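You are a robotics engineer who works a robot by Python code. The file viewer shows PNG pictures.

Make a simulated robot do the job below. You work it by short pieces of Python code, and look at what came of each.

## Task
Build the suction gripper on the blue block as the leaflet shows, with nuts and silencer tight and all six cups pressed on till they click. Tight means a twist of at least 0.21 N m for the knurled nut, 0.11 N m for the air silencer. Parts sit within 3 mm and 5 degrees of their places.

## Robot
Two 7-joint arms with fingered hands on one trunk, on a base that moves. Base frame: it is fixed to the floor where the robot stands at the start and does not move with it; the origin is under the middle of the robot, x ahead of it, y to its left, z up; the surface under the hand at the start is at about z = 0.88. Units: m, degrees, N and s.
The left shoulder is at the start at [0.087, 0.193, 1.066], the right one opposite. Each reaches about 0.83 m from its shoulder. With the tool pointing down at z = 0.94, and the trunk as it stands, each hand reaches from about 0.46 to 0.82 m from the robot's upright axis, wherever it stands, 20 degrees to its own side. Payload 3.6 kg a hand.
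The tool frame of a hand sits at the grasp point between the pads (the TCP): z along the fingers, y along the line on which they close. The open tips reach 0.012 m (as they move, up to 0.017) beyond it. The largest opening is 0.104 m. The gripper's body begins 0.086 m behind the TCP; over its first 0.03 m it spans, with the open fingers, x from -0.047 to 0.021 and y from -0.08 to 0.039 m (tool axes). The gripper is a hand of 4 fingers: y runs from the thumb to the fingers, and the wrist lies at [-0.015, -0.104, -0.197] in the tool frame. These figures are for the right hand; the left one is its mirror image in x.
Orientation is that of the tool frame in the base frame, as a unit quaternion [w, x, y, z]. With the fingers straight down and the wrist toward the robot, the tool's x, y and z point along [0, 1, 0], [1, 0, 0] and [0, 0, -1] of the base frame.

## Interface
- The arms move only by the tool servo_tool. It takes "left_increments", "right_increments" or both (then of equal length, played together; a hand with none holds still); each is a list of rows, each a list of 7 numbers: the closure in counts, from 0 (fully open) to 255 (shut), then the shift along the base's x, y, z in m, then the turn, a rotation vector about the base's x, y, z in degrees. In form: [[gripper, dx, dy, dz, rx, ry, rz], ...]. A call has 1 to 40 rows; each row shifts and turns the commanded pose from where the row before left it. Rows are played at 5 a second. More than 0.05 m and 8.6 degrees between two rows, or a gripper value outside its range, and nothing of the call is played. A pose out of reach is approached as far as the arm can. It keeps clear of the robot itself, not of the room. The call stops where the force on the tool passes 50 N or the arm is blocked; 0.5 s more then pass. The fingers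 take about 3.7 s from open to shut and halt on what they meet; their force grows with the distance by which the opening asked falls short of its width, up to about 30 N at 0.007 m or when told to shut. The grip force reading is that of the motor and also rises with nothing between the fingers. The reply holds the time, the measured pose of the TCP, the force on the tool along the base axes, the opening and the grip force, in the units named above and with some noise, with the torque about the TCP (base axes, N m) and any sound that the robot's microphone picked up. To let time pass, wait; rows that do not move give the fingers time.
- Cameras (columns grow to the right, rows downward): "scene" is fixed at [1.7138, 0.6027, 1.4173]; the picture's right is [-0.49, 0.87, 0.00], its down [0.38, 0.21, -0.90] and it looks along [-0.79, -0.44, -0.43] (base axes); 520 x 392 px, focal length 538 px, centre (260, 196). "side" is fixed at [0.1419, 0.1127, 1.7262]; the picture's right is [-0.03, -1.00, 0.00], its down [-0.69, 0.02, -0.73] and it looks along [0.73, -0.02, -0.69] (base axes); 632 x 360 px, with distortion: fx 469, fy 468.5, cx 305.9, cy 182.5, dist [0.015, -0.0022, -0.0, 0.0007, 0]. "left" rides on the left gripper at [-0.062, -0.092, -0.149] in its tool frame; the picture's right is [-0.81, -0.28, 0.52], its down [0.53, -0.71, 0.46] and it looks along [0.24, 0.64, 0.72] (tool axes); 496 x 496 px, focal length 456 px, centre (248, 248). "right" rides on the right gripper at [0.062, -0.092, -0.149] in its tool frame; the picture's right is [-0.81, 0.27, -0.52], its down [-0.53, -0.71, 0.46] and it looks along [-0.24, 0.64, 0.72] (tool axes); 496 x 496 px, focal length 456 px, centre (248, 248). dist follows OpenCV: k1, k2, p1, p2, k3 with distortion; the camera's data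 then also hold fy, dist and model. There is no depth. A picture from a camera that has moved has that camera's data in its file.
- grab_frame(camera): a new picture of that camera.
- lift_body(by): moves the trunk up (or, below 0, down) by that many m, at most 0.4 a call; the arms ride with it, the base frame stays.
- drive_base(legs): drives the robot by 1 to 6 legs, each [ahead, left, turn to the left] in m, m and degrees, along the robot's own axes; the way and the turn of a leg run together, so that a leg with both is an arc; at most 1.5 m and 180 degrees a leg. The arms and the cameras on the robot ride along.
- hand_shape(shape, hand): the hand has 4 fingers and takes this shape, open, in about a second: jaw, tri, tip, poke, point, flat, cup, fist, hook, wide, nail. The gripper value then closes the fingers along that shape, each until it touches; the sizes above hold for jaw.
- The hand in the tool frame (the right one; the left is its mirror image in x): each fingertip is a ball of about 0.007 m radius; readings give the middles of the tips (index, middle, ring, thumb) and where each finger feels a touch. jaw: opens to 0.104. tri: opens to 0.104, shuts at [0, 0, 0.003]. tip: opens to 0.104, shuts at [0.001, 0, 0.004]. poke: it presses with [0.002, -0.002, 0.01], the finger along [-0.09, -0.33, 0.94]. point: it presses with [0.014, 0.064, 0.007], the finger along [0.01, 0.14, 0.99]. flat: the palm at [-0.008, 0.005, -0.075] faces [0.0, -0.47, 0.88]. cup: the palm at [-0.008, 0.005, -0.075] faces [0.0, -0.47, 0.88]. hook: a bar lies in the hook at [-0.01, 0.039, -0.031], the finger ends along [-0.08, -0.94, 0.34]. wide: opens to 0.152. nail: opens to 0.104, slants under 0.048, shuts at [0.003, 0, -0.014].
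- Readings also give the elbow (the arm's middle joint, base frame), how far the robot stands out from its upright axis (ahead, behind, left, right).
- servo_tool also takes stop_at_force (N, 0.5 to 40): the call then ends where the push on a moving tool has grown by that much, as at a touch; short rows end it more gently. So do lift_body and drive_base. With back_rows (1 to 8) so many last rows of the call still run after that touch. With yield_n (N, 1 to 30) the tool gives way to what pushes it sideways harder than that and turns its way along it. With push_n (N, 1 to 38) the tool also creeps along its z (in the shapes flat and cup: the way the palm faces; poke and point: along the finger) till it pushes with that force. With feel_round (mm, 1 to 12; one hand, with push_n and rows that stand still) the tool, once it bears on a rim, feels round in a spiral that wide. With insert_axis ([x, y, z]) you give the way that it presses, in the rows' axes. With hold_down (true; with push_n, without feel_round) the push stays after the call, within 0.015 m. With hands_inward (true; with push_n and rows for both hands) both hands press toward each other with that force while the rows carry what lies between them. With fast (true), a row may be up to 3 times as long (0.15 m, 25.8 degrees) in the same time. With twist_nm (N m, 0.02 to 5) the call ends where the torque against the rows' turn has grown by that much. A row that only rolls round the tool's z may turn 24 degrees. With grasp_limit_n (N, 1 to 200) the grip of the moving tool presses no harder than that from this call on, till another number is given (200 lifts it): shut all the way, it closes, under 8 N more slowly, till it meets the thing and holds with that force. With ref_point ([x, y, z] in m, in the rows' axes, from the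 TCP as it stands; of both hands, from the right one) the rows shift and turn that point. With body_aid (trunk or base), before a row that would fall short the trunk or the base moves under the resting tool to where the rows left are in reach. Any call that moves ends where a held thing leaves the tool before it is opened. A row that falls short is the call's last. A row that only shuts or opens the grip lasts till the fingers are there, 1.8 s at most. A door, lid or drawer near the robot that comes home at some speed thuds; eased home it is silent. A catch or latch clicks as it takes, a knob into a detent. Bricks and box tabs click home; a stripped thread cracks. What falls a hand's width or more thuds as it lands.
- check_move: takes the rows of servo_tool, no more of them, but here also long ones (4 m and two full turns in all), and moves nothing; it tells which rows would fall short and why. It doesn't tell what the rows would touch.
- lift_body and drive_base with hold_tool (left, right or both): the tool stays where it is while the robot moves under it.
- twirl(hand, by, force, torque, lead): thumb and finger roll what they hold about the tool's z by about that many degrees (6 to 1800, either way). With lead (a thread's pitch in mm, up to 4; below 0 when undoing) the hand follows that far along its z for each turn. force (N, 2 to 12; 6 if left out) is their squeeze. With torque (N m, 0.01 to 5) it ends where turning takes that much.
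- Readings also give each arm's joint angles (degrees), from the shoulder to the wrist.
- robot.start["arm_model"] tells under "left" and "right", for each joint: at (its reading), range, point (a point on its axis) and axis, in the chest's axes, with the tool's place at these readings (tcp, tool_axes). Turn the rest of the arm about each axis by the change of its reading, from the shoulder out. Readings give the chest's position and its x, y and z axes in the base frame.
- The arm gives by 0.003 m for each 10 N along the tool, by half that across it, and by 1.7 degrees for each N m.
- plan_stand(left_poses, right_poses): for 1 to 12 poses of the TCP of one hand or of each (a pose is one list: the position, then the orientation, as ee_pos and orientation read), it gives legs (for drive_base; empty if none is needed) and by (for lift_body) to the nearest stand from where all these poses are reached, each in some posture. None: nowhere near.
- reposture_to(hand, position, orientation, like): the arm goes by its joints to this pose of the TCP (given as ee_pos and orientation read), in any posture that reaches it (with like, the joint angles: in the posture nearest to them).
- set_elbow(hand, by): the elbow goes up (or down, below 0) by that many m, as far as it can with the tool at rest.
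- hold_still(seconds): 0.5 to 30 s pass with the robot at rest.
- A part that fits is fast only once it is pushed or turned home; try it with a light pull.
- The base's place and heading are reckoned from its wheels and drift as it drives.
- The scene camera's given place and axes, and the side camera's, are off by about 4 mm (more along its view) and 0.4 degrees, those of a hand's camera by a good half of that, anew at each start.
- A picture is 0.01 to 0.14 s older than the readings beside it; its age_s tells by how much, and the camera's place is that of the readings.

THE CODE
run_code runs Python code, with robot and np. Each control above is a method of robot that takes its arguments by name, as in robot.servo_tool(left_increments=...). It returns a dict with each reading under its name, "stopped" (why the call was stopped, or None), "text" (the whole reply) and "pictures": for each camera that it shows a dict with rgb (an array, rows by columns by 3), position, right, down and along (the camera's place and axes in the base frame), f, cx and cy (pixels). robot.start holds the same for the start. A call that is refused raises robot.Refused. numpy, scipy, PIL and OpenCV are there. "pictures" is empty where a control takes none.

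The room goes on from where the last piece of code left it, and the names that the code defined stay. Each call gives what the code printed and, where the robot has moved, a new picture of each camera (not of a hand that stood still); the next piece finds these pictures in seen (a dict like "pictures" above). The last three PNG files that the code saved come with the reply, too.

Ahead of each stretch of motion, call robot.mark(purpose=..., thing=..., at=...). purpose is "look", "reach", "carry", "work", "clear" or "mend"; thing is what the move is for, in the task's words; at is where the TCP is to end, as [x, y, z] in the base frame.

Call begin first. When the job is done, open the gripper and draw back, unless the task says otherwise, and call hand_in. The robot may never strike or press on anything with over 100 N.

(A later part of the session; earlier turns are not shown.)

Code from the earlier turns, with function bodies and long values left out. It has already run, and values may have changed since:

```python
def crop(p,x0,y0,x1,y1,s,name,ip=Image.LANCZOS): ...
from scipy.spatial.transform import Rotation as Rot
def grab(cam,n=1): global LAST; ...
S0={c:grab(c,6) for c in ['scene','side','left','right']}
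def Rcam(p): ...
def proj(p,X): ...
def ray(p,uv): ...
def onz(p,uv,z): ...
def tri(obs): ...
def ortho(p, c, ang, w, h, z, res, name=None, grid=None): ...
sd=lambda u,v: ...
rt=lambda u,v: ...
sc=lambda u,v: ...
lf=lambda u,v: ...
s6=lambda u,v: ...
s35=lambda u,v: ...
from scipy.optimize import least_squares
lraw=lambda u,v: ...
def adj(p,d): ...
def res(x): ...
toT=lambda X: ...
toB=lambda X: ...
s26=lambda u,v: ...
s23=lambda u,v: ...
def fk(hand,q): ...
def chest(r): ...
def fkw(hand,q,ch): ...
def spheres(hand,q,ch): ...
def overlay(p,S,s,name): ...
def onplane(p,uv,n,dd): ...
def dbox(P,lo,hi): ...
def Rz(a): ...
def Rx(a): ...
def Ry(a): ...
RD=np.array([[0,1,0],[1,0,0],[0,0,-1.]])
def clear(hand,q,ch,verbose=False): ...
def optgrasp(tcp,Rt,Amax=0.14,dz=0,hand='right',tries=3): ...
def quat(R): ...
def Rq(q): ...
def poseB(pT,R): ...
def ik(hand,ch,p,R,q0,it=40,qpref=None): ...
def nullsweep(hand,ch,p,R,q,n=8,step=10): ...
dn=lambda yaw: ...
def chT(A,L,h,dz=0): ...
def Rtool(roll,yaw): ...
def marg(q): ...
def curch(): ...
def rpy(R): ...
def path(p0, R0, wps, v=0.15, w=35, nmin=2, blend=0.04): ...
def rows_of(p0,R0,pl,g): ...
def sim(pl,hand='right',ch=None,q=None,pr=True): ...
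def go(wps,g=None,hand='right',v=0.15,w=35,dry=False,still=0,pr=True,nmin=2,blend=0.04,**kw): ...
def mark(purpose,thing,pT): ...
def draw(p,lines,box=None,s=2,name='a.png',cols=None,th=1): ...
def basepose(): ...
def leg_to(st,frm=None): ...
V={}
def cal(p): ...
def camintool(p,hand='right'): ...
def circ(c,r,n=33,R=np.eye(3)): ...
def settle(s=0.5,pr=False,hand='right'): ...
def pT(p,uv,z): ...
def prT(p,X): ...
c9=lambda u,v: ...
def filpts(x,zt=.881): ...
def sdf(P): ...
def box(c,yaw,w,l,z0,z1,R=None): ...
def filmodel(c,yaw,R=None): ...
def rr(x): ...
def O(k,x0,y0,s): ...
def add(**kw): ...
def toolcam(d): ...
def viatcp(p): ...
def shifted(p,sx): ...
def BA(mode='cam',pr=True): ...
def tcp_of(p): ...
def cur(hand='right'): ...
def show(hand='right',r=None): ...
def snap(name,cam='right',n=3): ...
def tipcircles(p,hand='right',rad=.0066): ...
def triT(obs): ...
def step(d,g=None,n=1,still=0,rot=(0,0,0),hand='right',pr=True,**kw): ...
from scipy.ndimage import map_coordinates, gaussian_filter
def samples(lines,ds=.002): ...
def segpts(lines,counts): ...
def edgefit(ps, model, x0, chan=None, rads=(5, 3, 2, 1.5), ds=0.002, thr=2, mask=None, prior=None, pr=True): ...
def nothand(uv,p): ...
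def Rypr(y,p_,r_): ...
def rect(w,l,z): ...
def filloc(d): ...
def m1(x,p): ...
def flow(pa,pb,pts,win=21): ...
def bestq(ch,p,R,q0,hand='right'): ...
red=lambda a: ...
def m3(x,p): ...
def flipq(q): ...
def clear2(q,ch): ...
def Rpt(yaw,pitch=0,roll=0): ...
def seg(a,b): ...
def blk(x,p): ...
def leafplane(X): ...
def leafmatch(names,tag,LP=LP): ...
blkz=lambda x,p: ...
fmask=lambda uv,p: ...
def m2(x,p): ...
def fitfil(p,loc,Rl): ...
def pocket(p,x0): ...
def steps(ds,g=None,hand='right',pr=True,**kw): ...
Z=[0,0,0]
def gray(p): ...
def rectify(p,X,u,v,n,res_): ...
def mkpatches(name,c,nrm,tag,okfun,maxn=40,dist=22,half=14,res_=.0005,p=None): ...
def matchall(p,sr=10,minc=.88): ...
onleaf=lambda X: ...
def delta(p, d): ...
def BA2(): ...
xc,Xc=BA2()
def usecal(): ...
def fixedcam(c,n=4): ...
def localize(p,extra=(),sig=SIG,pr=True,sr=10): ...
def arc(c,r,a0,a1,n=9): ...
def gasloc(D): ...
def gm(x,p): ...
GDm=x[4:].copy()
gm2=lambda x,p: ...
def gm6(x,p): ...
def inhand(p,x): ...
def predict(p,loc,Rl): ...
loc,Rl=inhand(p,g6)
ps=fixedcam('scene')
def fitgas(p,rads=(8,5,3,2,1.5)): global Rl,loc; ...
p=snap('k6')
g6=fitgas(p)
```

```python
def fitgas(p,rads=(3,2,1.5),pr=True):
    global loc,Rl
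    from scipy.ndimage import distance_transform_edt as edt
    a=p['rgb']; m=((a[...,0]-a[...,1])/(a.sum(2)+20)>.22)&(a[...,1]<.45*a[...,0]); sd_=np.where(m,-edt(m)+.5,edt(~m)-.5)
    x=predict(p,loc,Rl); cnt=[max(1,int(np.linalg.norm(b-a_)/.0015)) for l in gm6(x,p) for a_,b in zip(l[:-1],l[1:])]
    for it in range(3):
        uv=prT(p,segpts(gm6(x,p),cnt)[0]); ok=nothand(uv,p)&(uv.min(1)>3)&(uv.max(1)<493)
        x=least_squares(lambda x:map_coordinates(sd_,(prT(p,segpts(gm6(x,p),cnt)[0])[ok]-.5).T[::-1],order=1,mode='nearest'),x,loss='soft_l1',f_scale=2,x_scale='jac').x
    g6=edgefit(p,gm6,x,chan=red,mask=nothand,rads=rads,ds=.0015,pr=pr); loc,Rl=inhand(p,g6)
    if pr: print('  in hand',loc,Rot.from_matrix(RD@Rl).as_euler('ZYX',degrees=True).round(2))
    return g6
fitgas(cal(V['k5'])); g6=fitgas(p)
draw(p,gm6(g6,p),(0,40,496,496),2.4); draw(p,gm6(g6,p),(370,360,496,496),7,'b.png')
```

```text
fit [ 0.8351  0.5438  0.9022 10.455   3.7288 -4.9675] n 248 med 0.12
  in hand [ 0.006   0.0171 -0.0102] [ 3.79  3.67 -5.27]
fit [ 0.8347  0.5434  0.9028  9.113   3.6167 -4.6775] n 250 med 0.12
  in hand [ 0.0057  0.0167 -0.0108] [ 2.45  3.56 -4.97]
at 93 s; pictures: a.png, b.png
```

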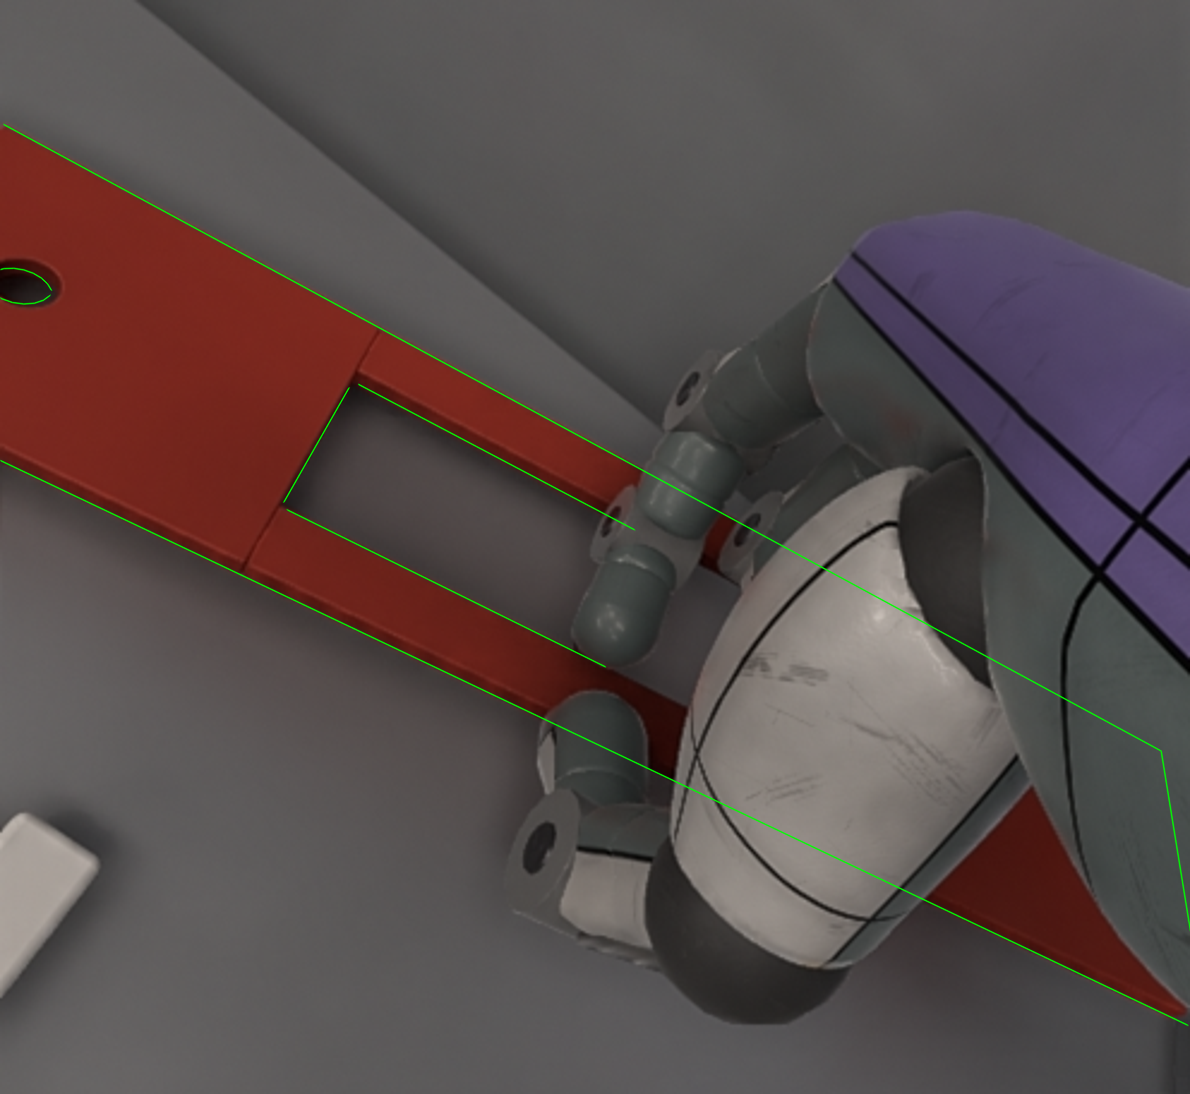

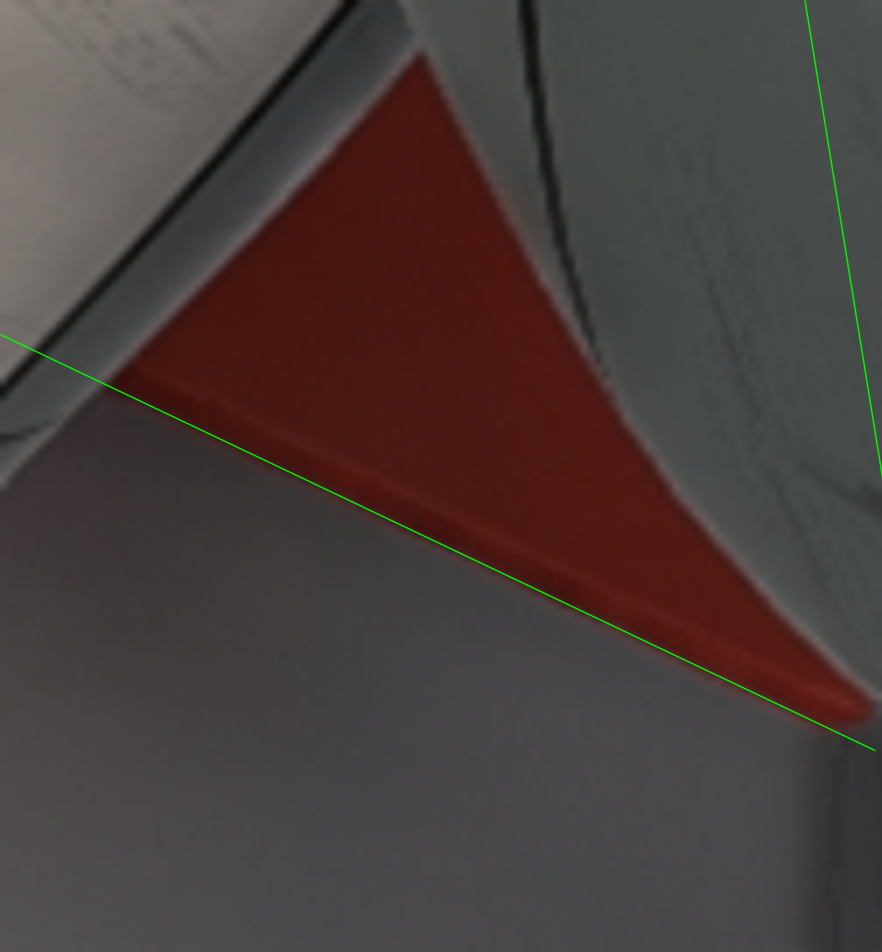

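```python
def fitgas(p,rads=(3,2,1.5),pr=True):
    global loc,Rl
    from scipy.ndimage import distance_transform_edt as edt, label
    a=p['rgb']; m=((a[...,0]-a[...,1])/(a.sum(2)+20)>.2)&(a[...,1]<.5*a[...,0]); sd_=np.where(m,-edt(m)+.5,edt(~m)-.5)
    x=predict(p,loc,Rl); cnt=[max(1,int(np.linalg.norm(b-a_)/.0015)) for l in gm6(x,p) for a_,b in zip(l[:-1],l[1:])]
    lab,n=label(m[370:,380:]); big=np.bincount(lab.ravel())[1:].argmax()+1; vv,uu=np.nonzero(lab==big); uu=uu+380.5; vv=vv+370.5
    sc_=.5*uu+.866*vv; cor=sc_.max()+.5; use=uu[sc_.argmax()]<494.5
    cr=lambda x:np.array([(prT(p,x[:3]+Rypr(*x[3:6])@[-GDm[0]/2+.0002,-.1244,-GDm[5]+.0002])[0]@[.5,.866]-cor)*use]*12)
    for it in range(3):
        uv=prT(p,segpts(gm6(x,p),cnt)[0]); ok=nothand(uv,p)&(uv.min(1)>3)&(uv.max(1)<493)
        x=least_squares(lambda x:np.r_[map_coordinates(sd_,(prT(p,segpts(gm6(x,p),cnt)[0])[ok]-.5).T[::-1],order=1,mode='nearest'),cr(x)],x,loss='soft_l1',f_scale=2,x_scale='jac').x
    g6=edgefit(p,gm6,x,chan=lambda a:(a[...,0]-a[...,1]).clip(0)/(a.sum(2)+20)*400,mask=nothand,rads=rads,ds=.0015,pr=pr,prior=cr); loc,Rl=inhand(p,g6)
    if pr: print('  in hand',loc,Rot.from_matrix(RD@Rl).as_euler('ZYX',degrees=True).round(2),'corner',use,cr(g6)[0].round(2))
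    return g6
g6=fitgas(p)
t,R=cur(); Rc=Rpt(-2.5,-2,3)
wp=[(t+[-.003,.002,.03],Rpt(7,-1,2)),([.72,.57,.99],Rpt(12,-2,3)),([.53,.65,.99],Rpt(22,-2,3)),([.43,.79,.985],Rpt(8,-2,3)),([.411,.915,.968],Rc)]
go(wp,dry=True,v=.1)
r=go(wp,v=.1,w=20,still=2)
p=localize(snap('k7')); g6=fitgas(p)
ST1=np.array([.4292,1.0258,.9506]); ST2=np.array([.4287,.8163,.9506]); ZB=.925
def stud(c): return [circ(c,.0032),circ(c-[0,0,.001],.004),circ(c-[0,0,.0256],.0033)]
draw(p,gm6(g6,p)+stud(ST1)+stud(ST2),(0,40,496,496),2.6)
```

```text
fit [ 0.836   0.5436  0.9009  9.2732  2.6587 -4.5461] n 267 med 0.12
  in hand [ 0.0056  0.0181 -0.0089] [ 2.61  2.6  -4.84] corner True 0.02
sim rows 35 worst (0.035, 'wall', 'palm', 0) err 0.0001 marg 6 q [ 112.    9.  -85.   90.   47. -108.  111.]
every row is in reach
t 100.8 right p [0.4111 0.9153 0.9693] ypr [-2.01 -1.98  3.19] F [ 0.21  0.01 -0.85] M [-0.02  0.04 -0.01] w 0.0042 gf 9.1 stop None
   q [116.2, 9.6, -90.2, 90.5, 51.9, -104.4, 114.3] tips [0.0065, 0.0068, -0.0125] [0.0036, -0.0138, -0.0143]
   >> right_touch: [[0.0063, 0.0032, -0.0069], -, -, [0.0012, -0.0089, -0.0081]]
   >> right joints allow a turn about the tool's z of: [80.0, -190.0]
   CAMTCP [0.4103 0.9145 0.9686] [-2.04 -1.99  3.13]
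loc n 24 d [ 1.   0.3 -0.3 -0.7  0.2  0.6] rms 0.13 sd [0.06 0.07 0.17]
fit [ 0.4242  0.9195  0.9846  0.481   3.3344 -2.2301] n 246 med 0.13
  in hand [ 0.006   0.0133 -0.0156] [ 2.21  5.44 -5.25] corner False 0.0
at 101 s; pictures: scene, right, side, a.png
```

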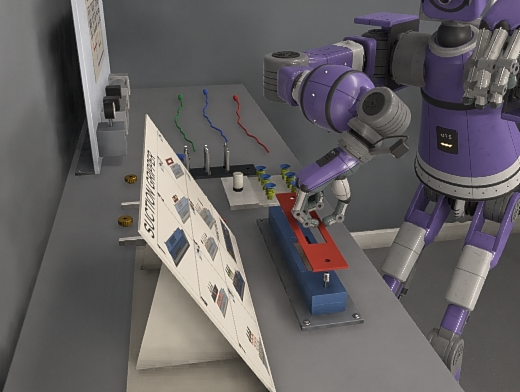

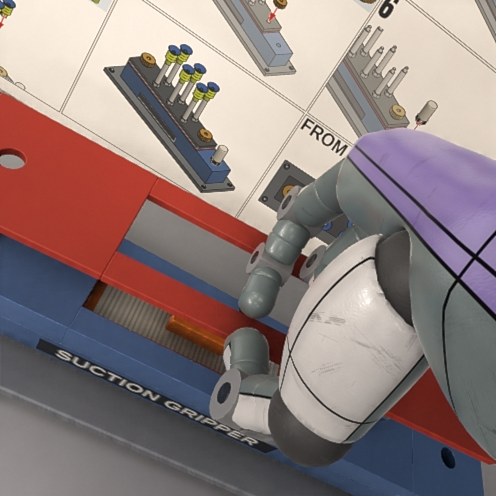

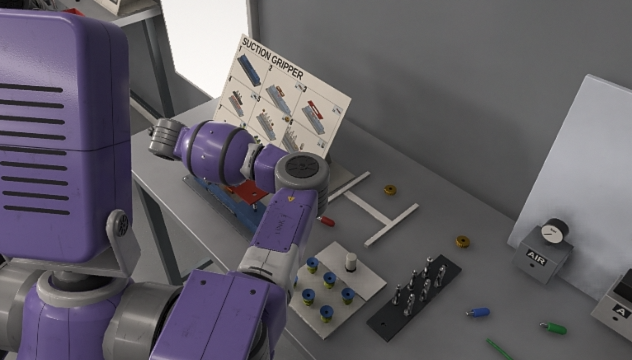

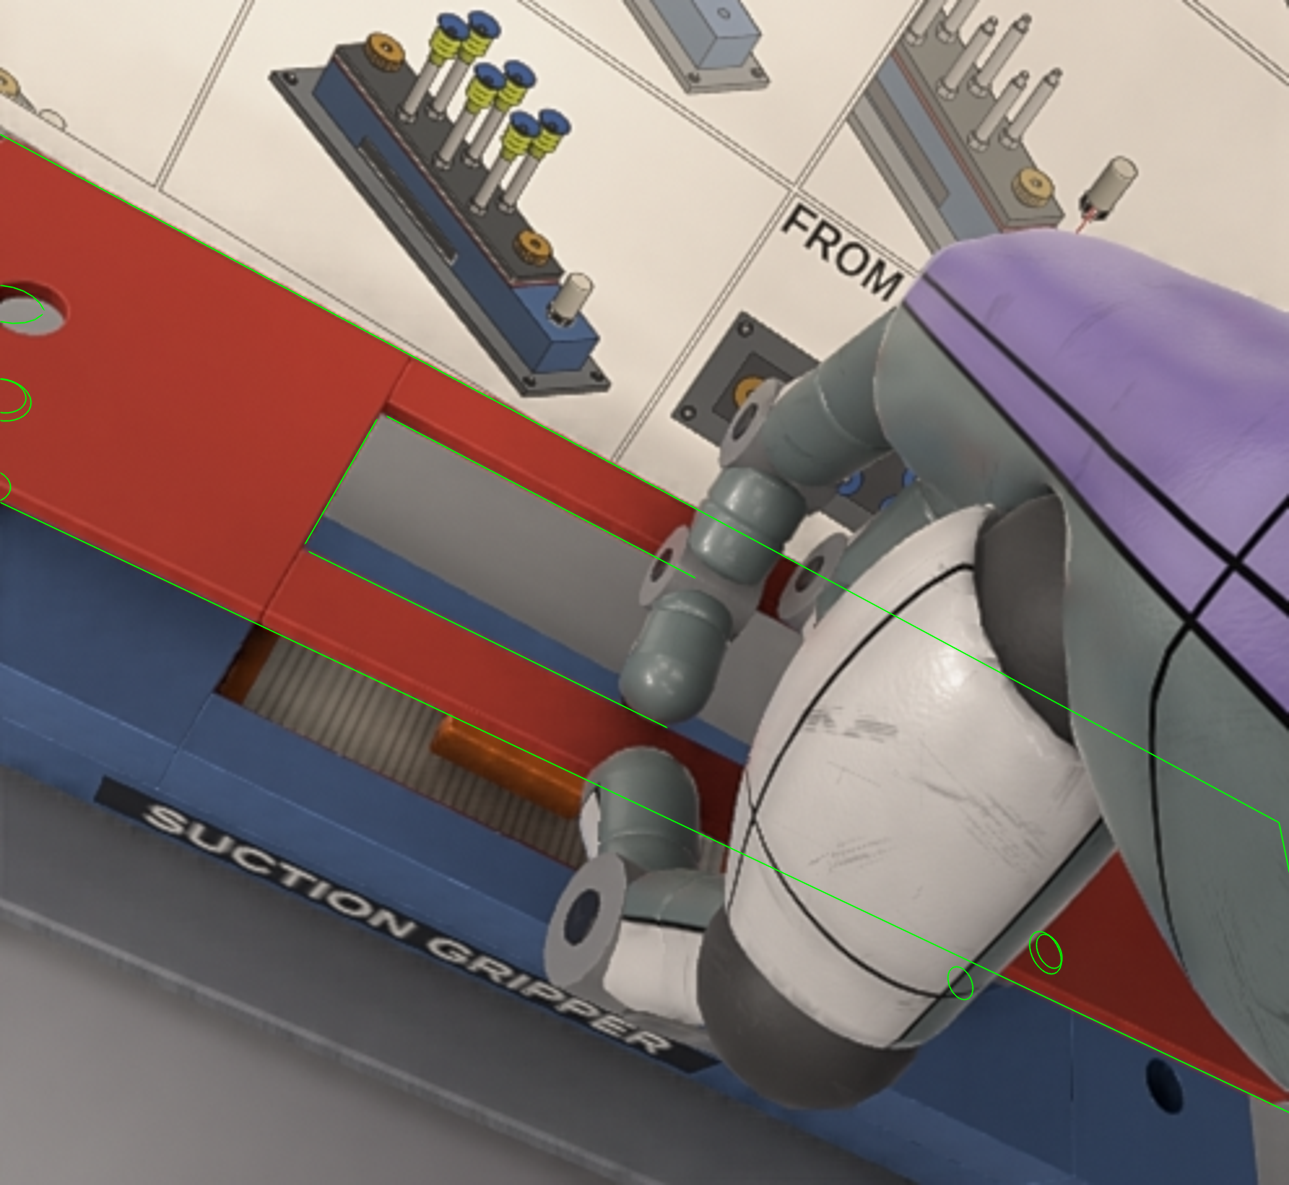

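```python
redc=lambda a:(a[...,0]-a[...,1]).clip(0)/(a.sum(2)+20)*400
loc,Rl=np.array([.0056,.0181,-.0089]),RD.T@Rypr(2.6,2.6,-4.84)
def fitgas(p,rads=(5,3,2,1.5),pr=True,zs=-.0097):
    global loc,Rl
    t,R=p['tcp']; x=predict(p,loc,Rl)
    pri=lambda x:np.array([((R.T@(x[:3]+Rypr(*x[3:6])@[-.0218,0,0]-t))[2]-zs)*500]*30)
    g6=edgefit(p,gm6,x,chan=redc,mask=nothand,rads=rads,ds=.001,pr=pr,prior=pri); loc,Rl=inhand(p,g6)
    if pr: print('  in hand',loc,Rot.from_matrix(RD@Rl).as_euler('ZYX',degrees=True).round(2),pri(g6)[0]/500)
    return g6
def holes(g6,hs=.1048,t=.0028): return [g6[:3]+Rypr(*g6[3:6])@[0,s_*hs,-t] for s_ in(1,-1)]
g6=fitgas(p); print([h-s_ for h,s_ in zip(holes(g6),(ST1,ST2))])
def gfull(g6): return [g6[:3]+l@Rypr(*g6[3:6]).T for l in [rect(GDm[0],.2492,0),rect(GDm[1],GDm[2],0),circ([0,GDm[3],0],GDm[4]),circ([0,-GDm[3],0],GDm[4])]]
draw(p,gm6(g6,p)+stud(ST1)+stud(ST2),(0,40,496,496),2.4)
ps=fixedcam('scene'); pd=fixedcam('side')
draw(ps,gfull(g6)+stud(ST1)+stud(ST2),(265,185,360,300),10,'b.png'); draw(pd,gfull(g6)+stud(ST1)+stud(ST2),(225,175,290,235),14,'c.png')
```

```text
fit [ 0.4289  0.9196  0.9782  0.5371 -0.1319 -2.3308] n 403 med 0.15
  in hand [ 0.0059  0.0178 -0.009 ] [ 2.44  1.98 -5.33] -4.7166373017888674e-05
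[array([-0.0013, -0.0016,  0.0205]), array([ 0.0012, -0.0015,  0.0291])]
at 101 s; pictures: a.png, b.png, c.png
```

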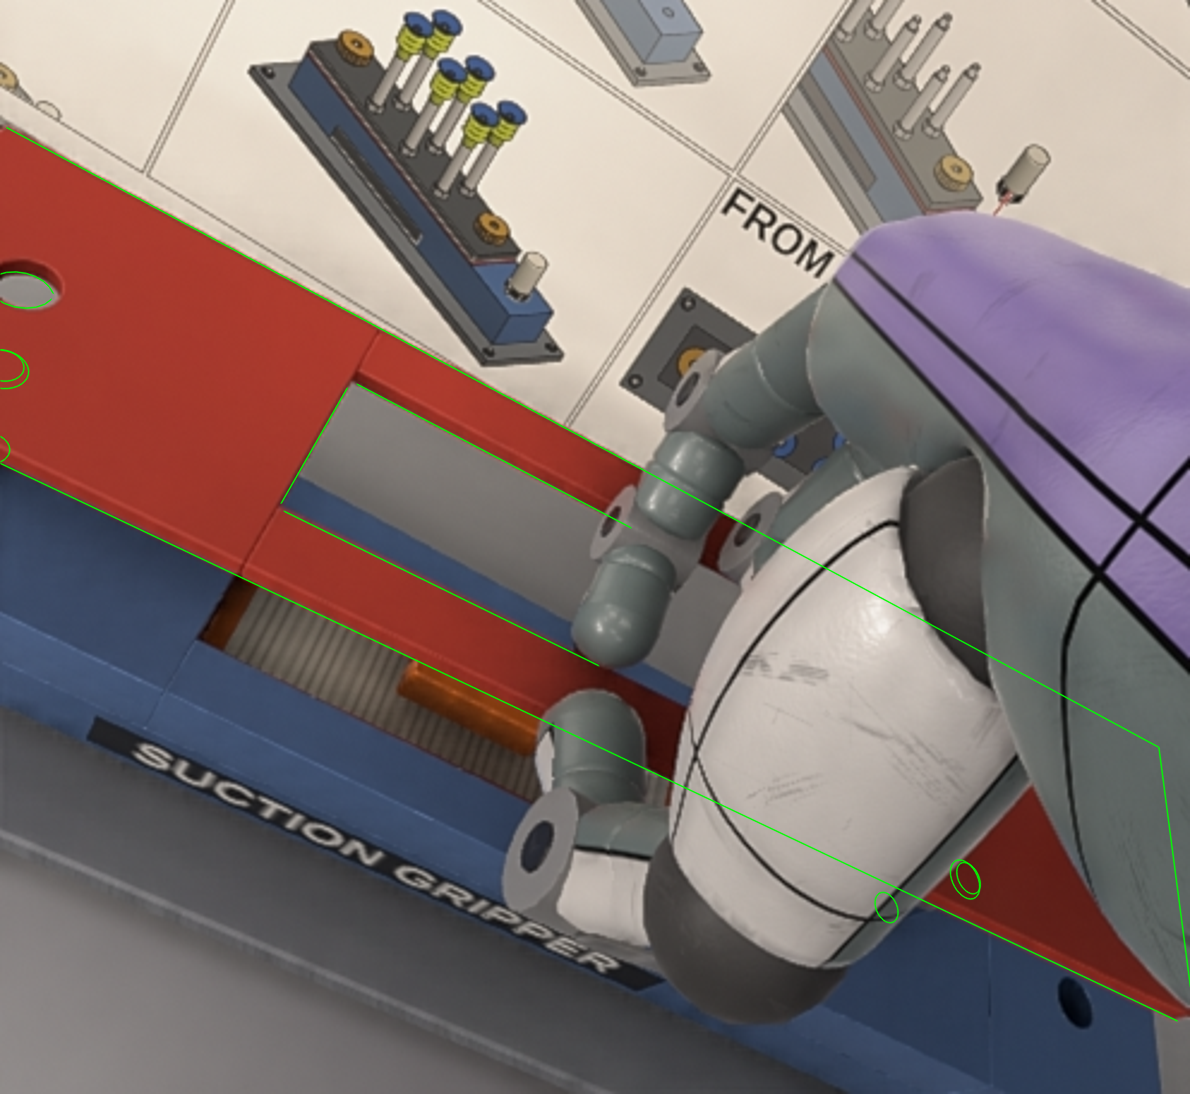

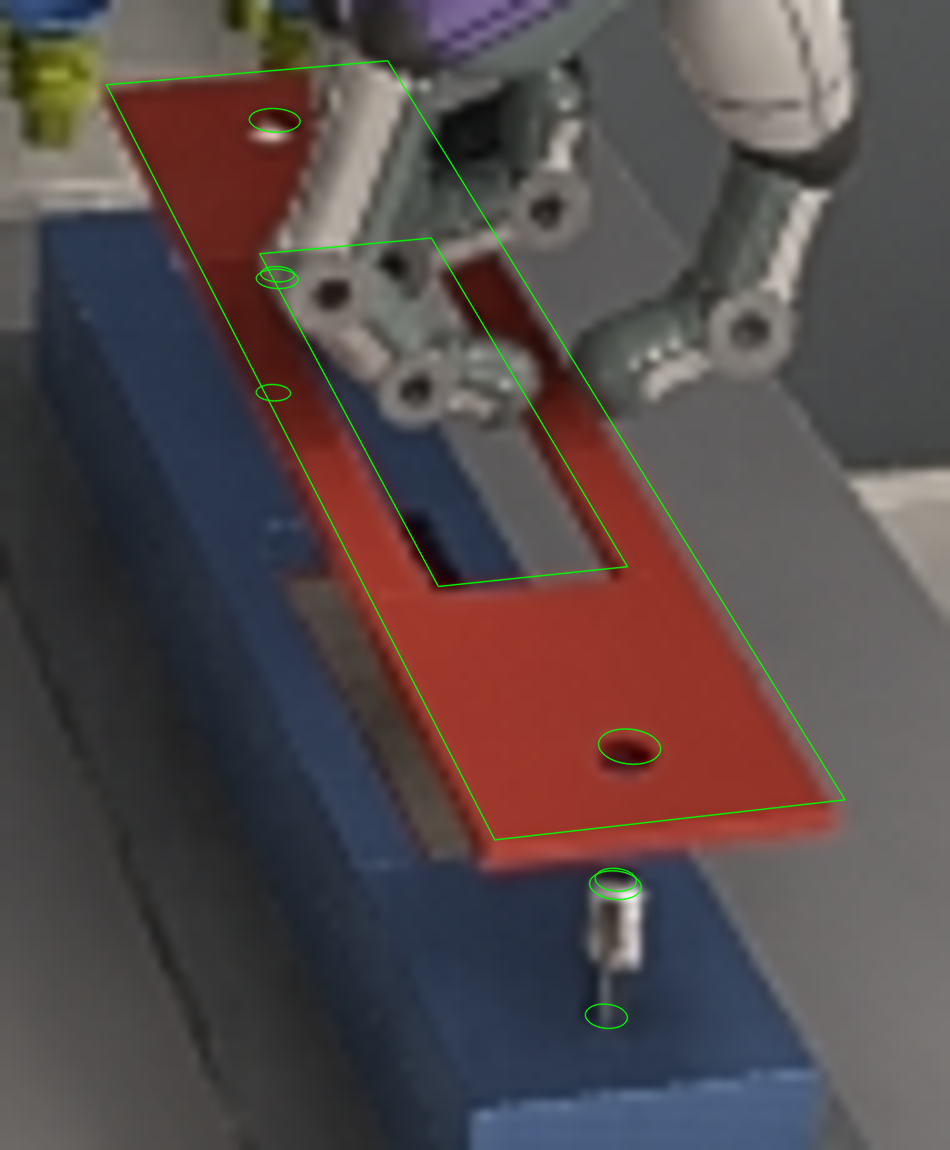

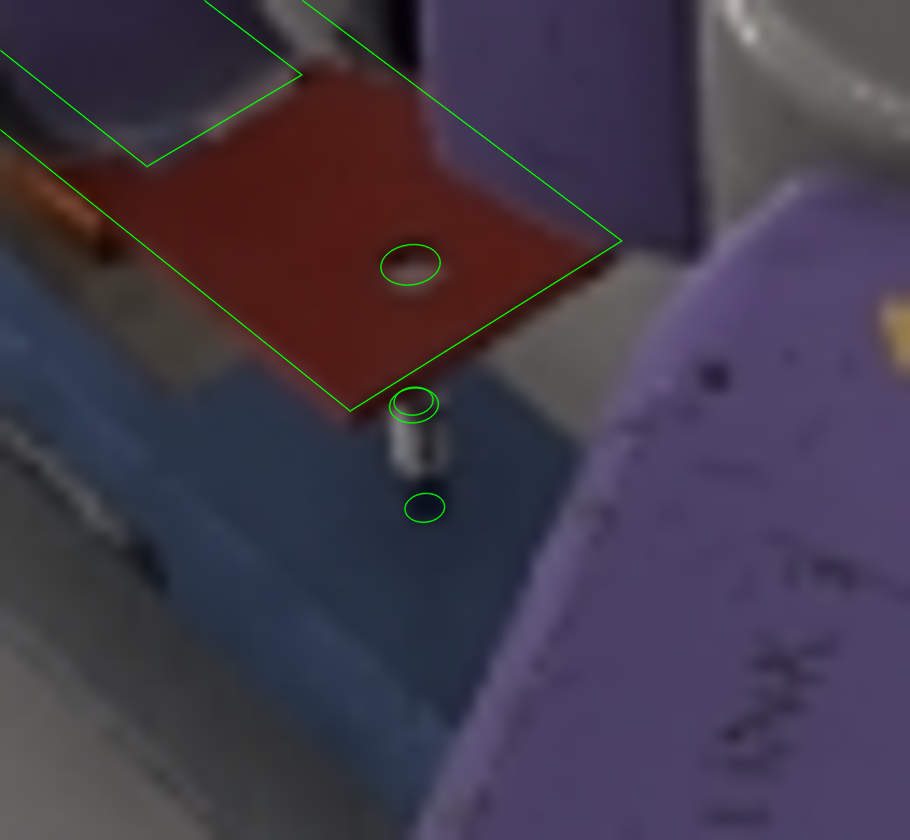

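```python
ST1=np.array([.4294,1.026,.9506]); BY=np.degrees(np.arctan2(-(ST1-ST2)[0],(ST1-ST2)[1])); BC=np.r_[((ST1+ST2)/2)[:2],ZB]; print(BC,BY)
def blockloc(): return [np.array([[-.0276,.1245,0],[.0276,.1245,0],[.0276,-.1897,0],[-.0276,-.1897,0],[-.0276,.1245,0]]),rect(.0318,.1112,0)]
FIX={}
for c in ('scene','side'):
    q=shifted(cal(S0[c]),xc[24:27]); a,b=toT(q['right']),toT(q['down'])
    mdl=lambda x,p:[BC+x[0]*a+x[1]*b+l@Rz(BY).T for l in blockloc()]
    x=edgefit(q,mdl,[0,0],rads=(1.5,1,1),ds=.002); FIX[c]=x[0]*a+x[1]*b
    draw(q,mdl(x,q)+[l+FIX[c] for l in stud(ST1)+stud(ST2)],(255,195,365,320) if c=='scene' else (185,150,295,250),9,c+'.png')
def fixedcam(c,n=4):
    q=shifted(cal(grab(c,n)),xc[24:27]); q['position']=q['position']-toB(FIX[c]); q['name']=c; return q
ps=fixedcam('scene'); pd=fixedcam('side')
def gm6(x,p):
    w,ww,wl,hs,hr,t=GDm; l=.2492; sc_=x[6] if len(x)>6 else GS
    if p['cam']=='scene': ls=[seg([w/2,.1,-t],[w/2,-.12,-t]),seg([-w/2,.12,0],[-w/2,.025,0]),seg([-w/2,l/2,-t],[w/2,l/2,-t]),seg([w/2,-l/2,0],[-.005,-l/2,0]),seg([-ww/2+.003,wl/2,0],[ww/2-.003,wl/2,0]),seg([ww/2,wl/2,0],[ww/2,0,0])]
    elif p['cam']=='side': ls=[seg([-w/2,-l/2,-t],[w/2-.005,-l/2,-t]),seg([-w/2,-l/2,-t],[-w/2,-.07,-t])]
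    else: ls=gasloc(GDm)
    return [x[:3]+sc_*l@Rypr(*x[3:6]).T for l in ls]
GS=1.0
x=edgefit([p,ps,pd],gm6,np.r_[g6,1],chan=lambda a:a[...,0]-a[...,1],mask=nothand,rads=(2,1.5,1.5),ds=.001); print(inhand(p,x)[0])
x=edgefit([p,ps,pd],gm6,np.r_[g6,1],chan=redc,mask=nothand,rads=(2,1.5,1.5),ds=.001); print(inhand(p,x)[0])
print([h-s_ for h,s_ in zip(holes(x),(ST1,ST2))])
draw(ps,gm6(x,ps)+stud(ST1)+stud(ST2),(265,185,360,300),9,'b.png')
```

```text
[0.4291 0.9212 0.925 ] -0.19125844868962533
fit [0.0001 0.0005] n 497 med 0.13
fit [0.0002 0.0003] n 502 med 0.37
fit [ 0.4296  0.9196  0.9773  0.3334 -0.6542 -2.56    1.0019] n 966 med 0.13
[ 0.0059  0.0184 -0.0081]
fit [ 0.4297  0.9195  0.9772  0.2125 -0.561  -2.7821  1.0025] n 944 med 0.13
[ 0.0058  0.0186 -0.008 ]
[array([-0.    , -0.0019,  0.0188]), array([ 0.0014, -0.0016,  0.0289])]
at 101 s; pictures: scene.png, side.png, b.png
```

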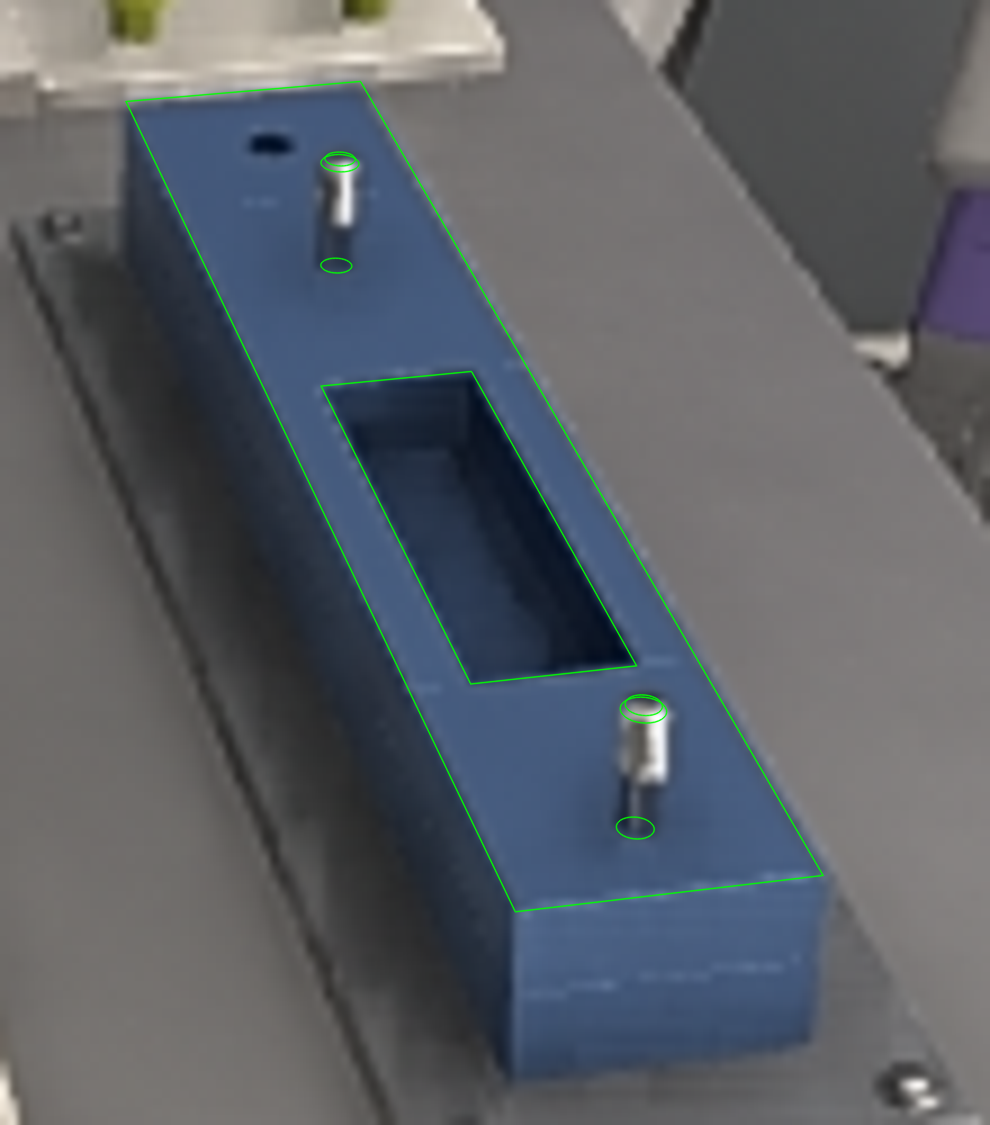

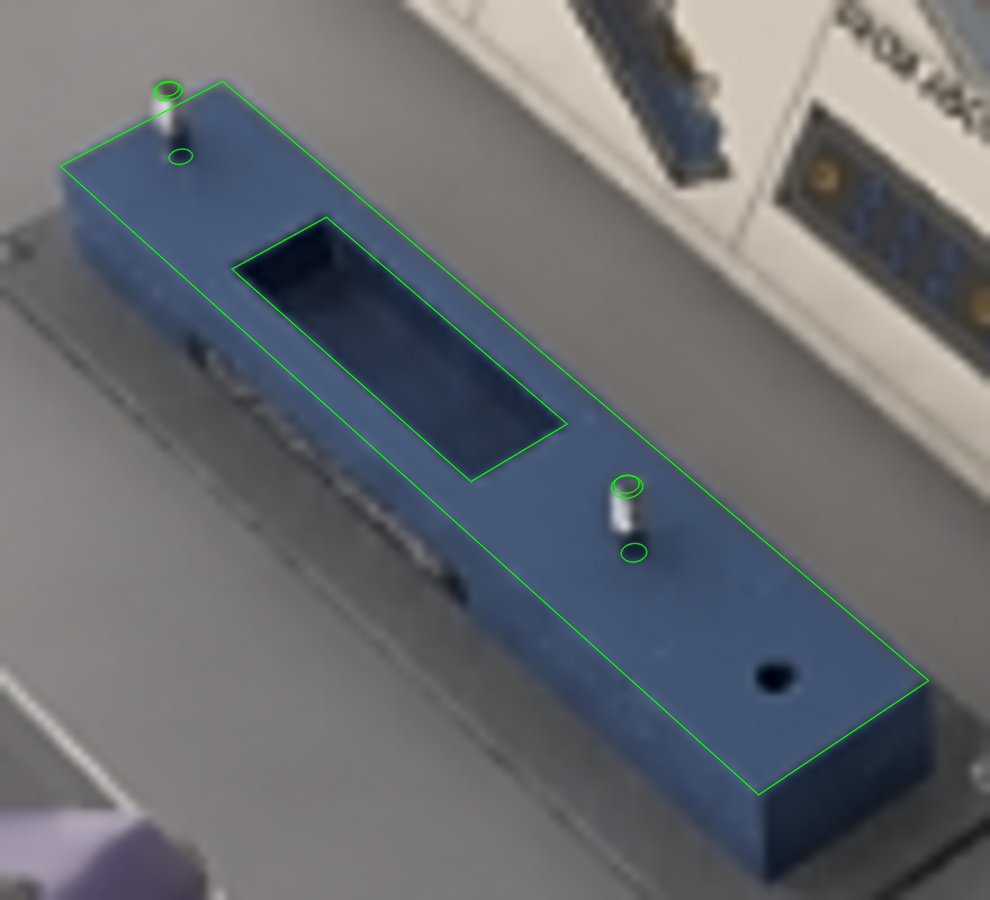

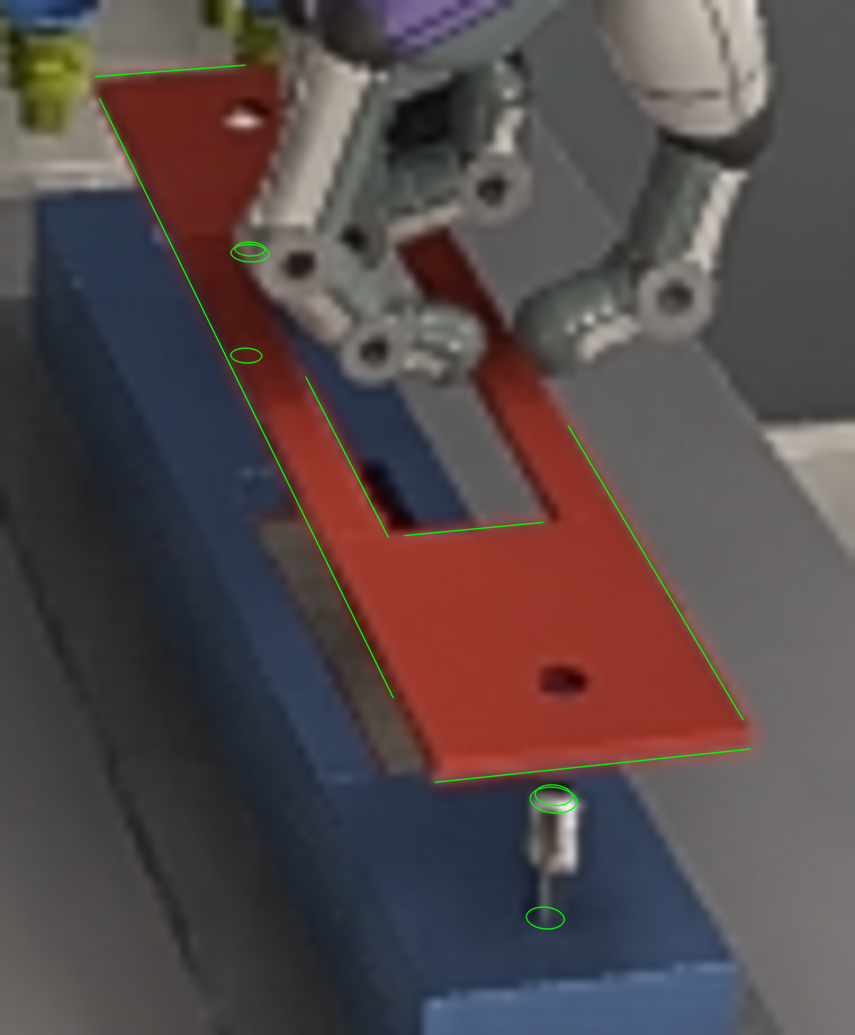

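```python
GS=1.002; loc,Rl=inhand(p,x); g6=x[:6]
def measure_g(name):
    global loc,Rl,p,ps,pd,g6
    p=localize(snap(name,n=2)); ps=fixedcam('scene',3); pd=fixedcam('side',3)
    g6=edgefit([p,ps,pd],gm6,predict(p,loc,Rl),chan=lambda a:a[...,0]-a[...,1],mask=nothand,rads=(4,3,2,1.5,1.5),ds=.001); loc,Rl=inhand(p,g6)
    print('   holes-studs mm',[((h-s_)*1000).round(1) for h,s_ in zip(holes(g6),(ST1,ST2))],loc)
def objmove(p,loc,Rl,c,Ro,**kw):
    # move so that the held thing gets pose (c,Ro); p is the localized view
    Rt=Ro@Rl.T; tt=c-Rt@loc; t,R=p['tcp']; t0,R0=cur(); d=tt-t; dR=Rt@R.T
    print('move mm',(d*1000).round(1),'deg',Rot.from_matrix(dR).as_rotvec(degrees=True).round(2))
    assert np.linalg.norm(d[:2])<kw.pop('lim',.006) and np.degrees(Rot.from_matrix(dR).magnitude())<kw.pop('alim',4)
    return go([(t0+d,dR@R0)],**kw)
def gtarget(h,roll):
    Ro=Rypr(BY,0,roll); return ST1+[0,0,h]-Ro@[0,.1048,-.0028],Ro
objmove(p,loc,Rl,*gtarget(.009,-1.5),v=.03,still=3,pr=False); measure_g('k8')
objmove(p,loc,Rl,*gtarget(.002,-1.5),v=.02,still=3,lim=.003); measure_g('k9')
draw(p,gm6(g6,p)+stud(ST1),(0,80,200,290),5); draw(ps,[],(265,185,360,300),9,'b.png'); draw(pd,[],(225,175,290,235),12,'c.png')
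```

```text
move mm [ -0.8   2.1 -12. ] deg [ 1.28  0.56 -0.4 ]
loc n 24 d [-0.1  0.6 -0.6  0.7  0.  -0.4] rms 0.03 sd [0.06 0.07 0.17]
fit [ 0.4287  0.9216  0.9648 -0.0282 -0.6361 -1.5219] n 957 med 0.13
   holes-studs mm [array([-0.5,  0.3,  8.6]), array([-0. ,  0.4, 14.2])] [ 0.0059  0.0186 -0.0079]
move mm [ 0.2 -0.2 -6.5] deg [ 0.02  0.64 -0.16]
t 104.0 right p [0.4096 0.9184 0.9513] ypr [-2.82 -0.88  4.3 ] F [-0.15 -0.27 -0.75] M [ 0.    0.   -0.03] w 0.0042 gf 9.2 stop None
   q [114.0, 9.9, -90.4, 90.1, 50.6, -102.7, 115.8] tips [0.0065, 0.0068, -0.0125] [0.0036, -0.0138, -0.0143]
   >> right_touch: [[0.0044, 0.0032, -0.0071], -, -, [0.0021, -0.0092, -0.0079]]
   >> right joints allow a turn about the tool's z of: [80.0, -190.0]
   CAMTCP [0.4105 0.9171 0.9495] [-2.78 -0.83  4.34]
loc n 25 d [ 0.5 -0.1  1.   0.2 -0.  -0.4] rms 0.08 sd [0.06 0.07 0.17]
fit [ 0.4298  0.9214  0.9589 -0.28    0.0209 -1.0625] n 920 med 0.25
   holes-studs mm [array([0.9, 0.1, 3.5]), array([0.6, 0.3, 7.4])] [ 0.0059  0.0187 -0.0077]
at 104 s; pictures: scene, right, side, a.png, b.png, c.png
```

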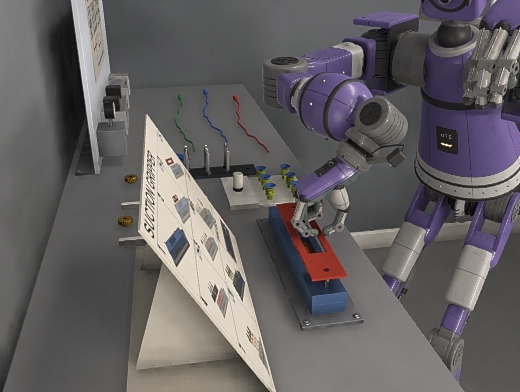

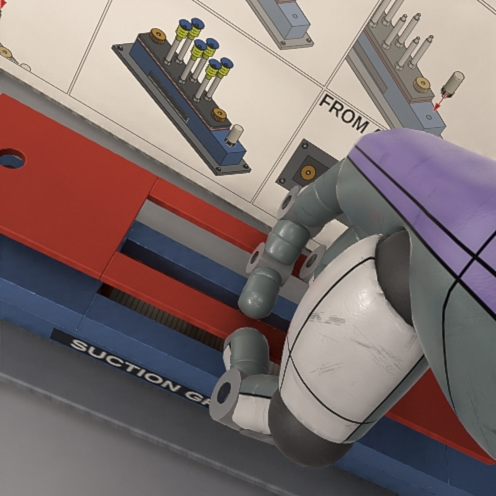

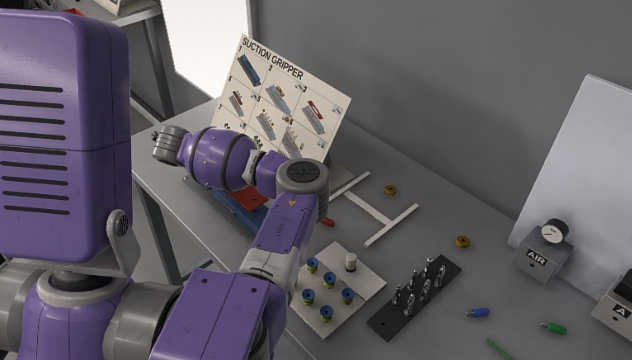

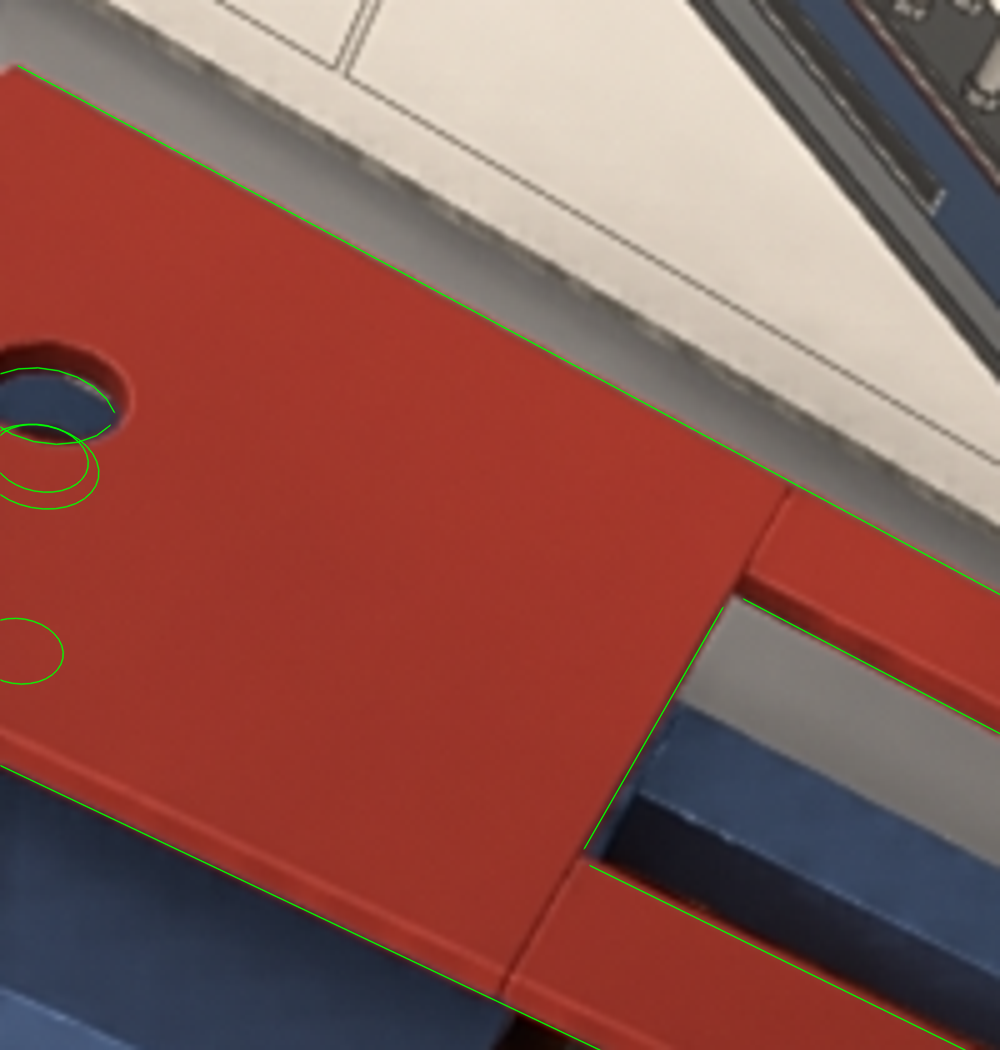

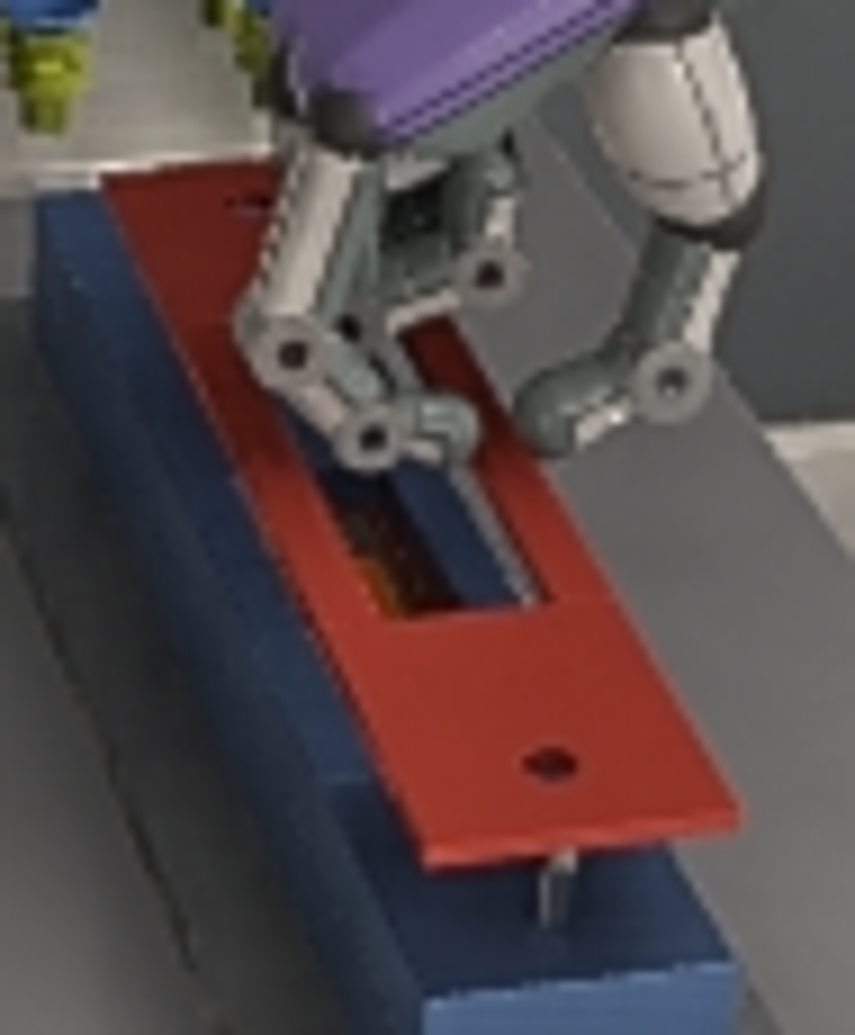

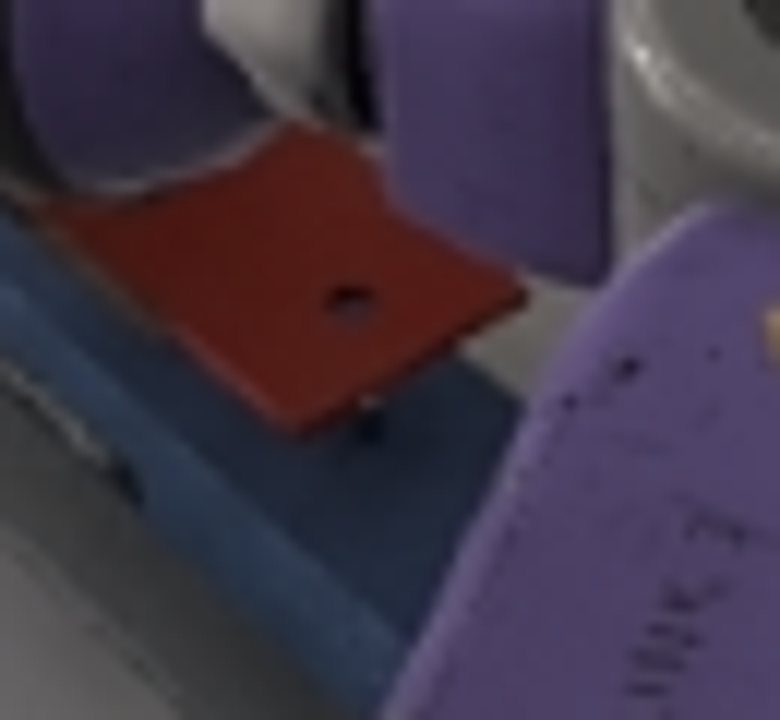

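```python
steps([[-.0004,-.0001,-.0015],[-.0003,-.0001,-.002],[0,0,-.002],Z,Z]); measure_g('k10')
draw(p,stud(ST1)[:1],(0,80,200,290),4); draw(ps,[],(265,185,360,300),7,'b.png'); draw(pd,[],(225,175,290,235),10,'c.png')
```

```text
t 105.1 right p [0.4091 0.9181 0.9451] ypr [-2.71 -0.89  4.3 ] F [-0.06 -0.16 -0.77] M [ 0.01 -0.05  0.  ] w 0.0042 gf 8.6 stop None
   q [113.4, 9.8, -90.7, 90.0, 50.1, -102.4, 116.1] tips [0.0065, 0.0068, -0.0125] [0.0036, -0.0138, -0.0143]
   >> right_touch: [[0.0048, 0.003, -0.0063], -, -, [0.0019, -0.0098, -0.0081]]
   >> right joints allow a turn about the tool's z of: [80.0, -190.0]
   CAMTCP [0.4089 0.9173 0.9445] [-2.82 -0.82  4.37]
loc n 24 d [ 1.3  0.2  0.4 -0.3  0.   0.4] rms 0.06 sd [0.06 0.06 0.17]
fit [ 0.4289  0.9218  0.9534 -0.3312  0.023  -1.1835] n 954 med 0.13
   holes-studs mm [array([ 0.1,  0.5, -2.1]), array([-0.4,  0.6,  2.2])] [ 0.0059  0.0186 -0.0079]
at 105 s; pictures: scene, right, side, a.png, b.png, c.png
```

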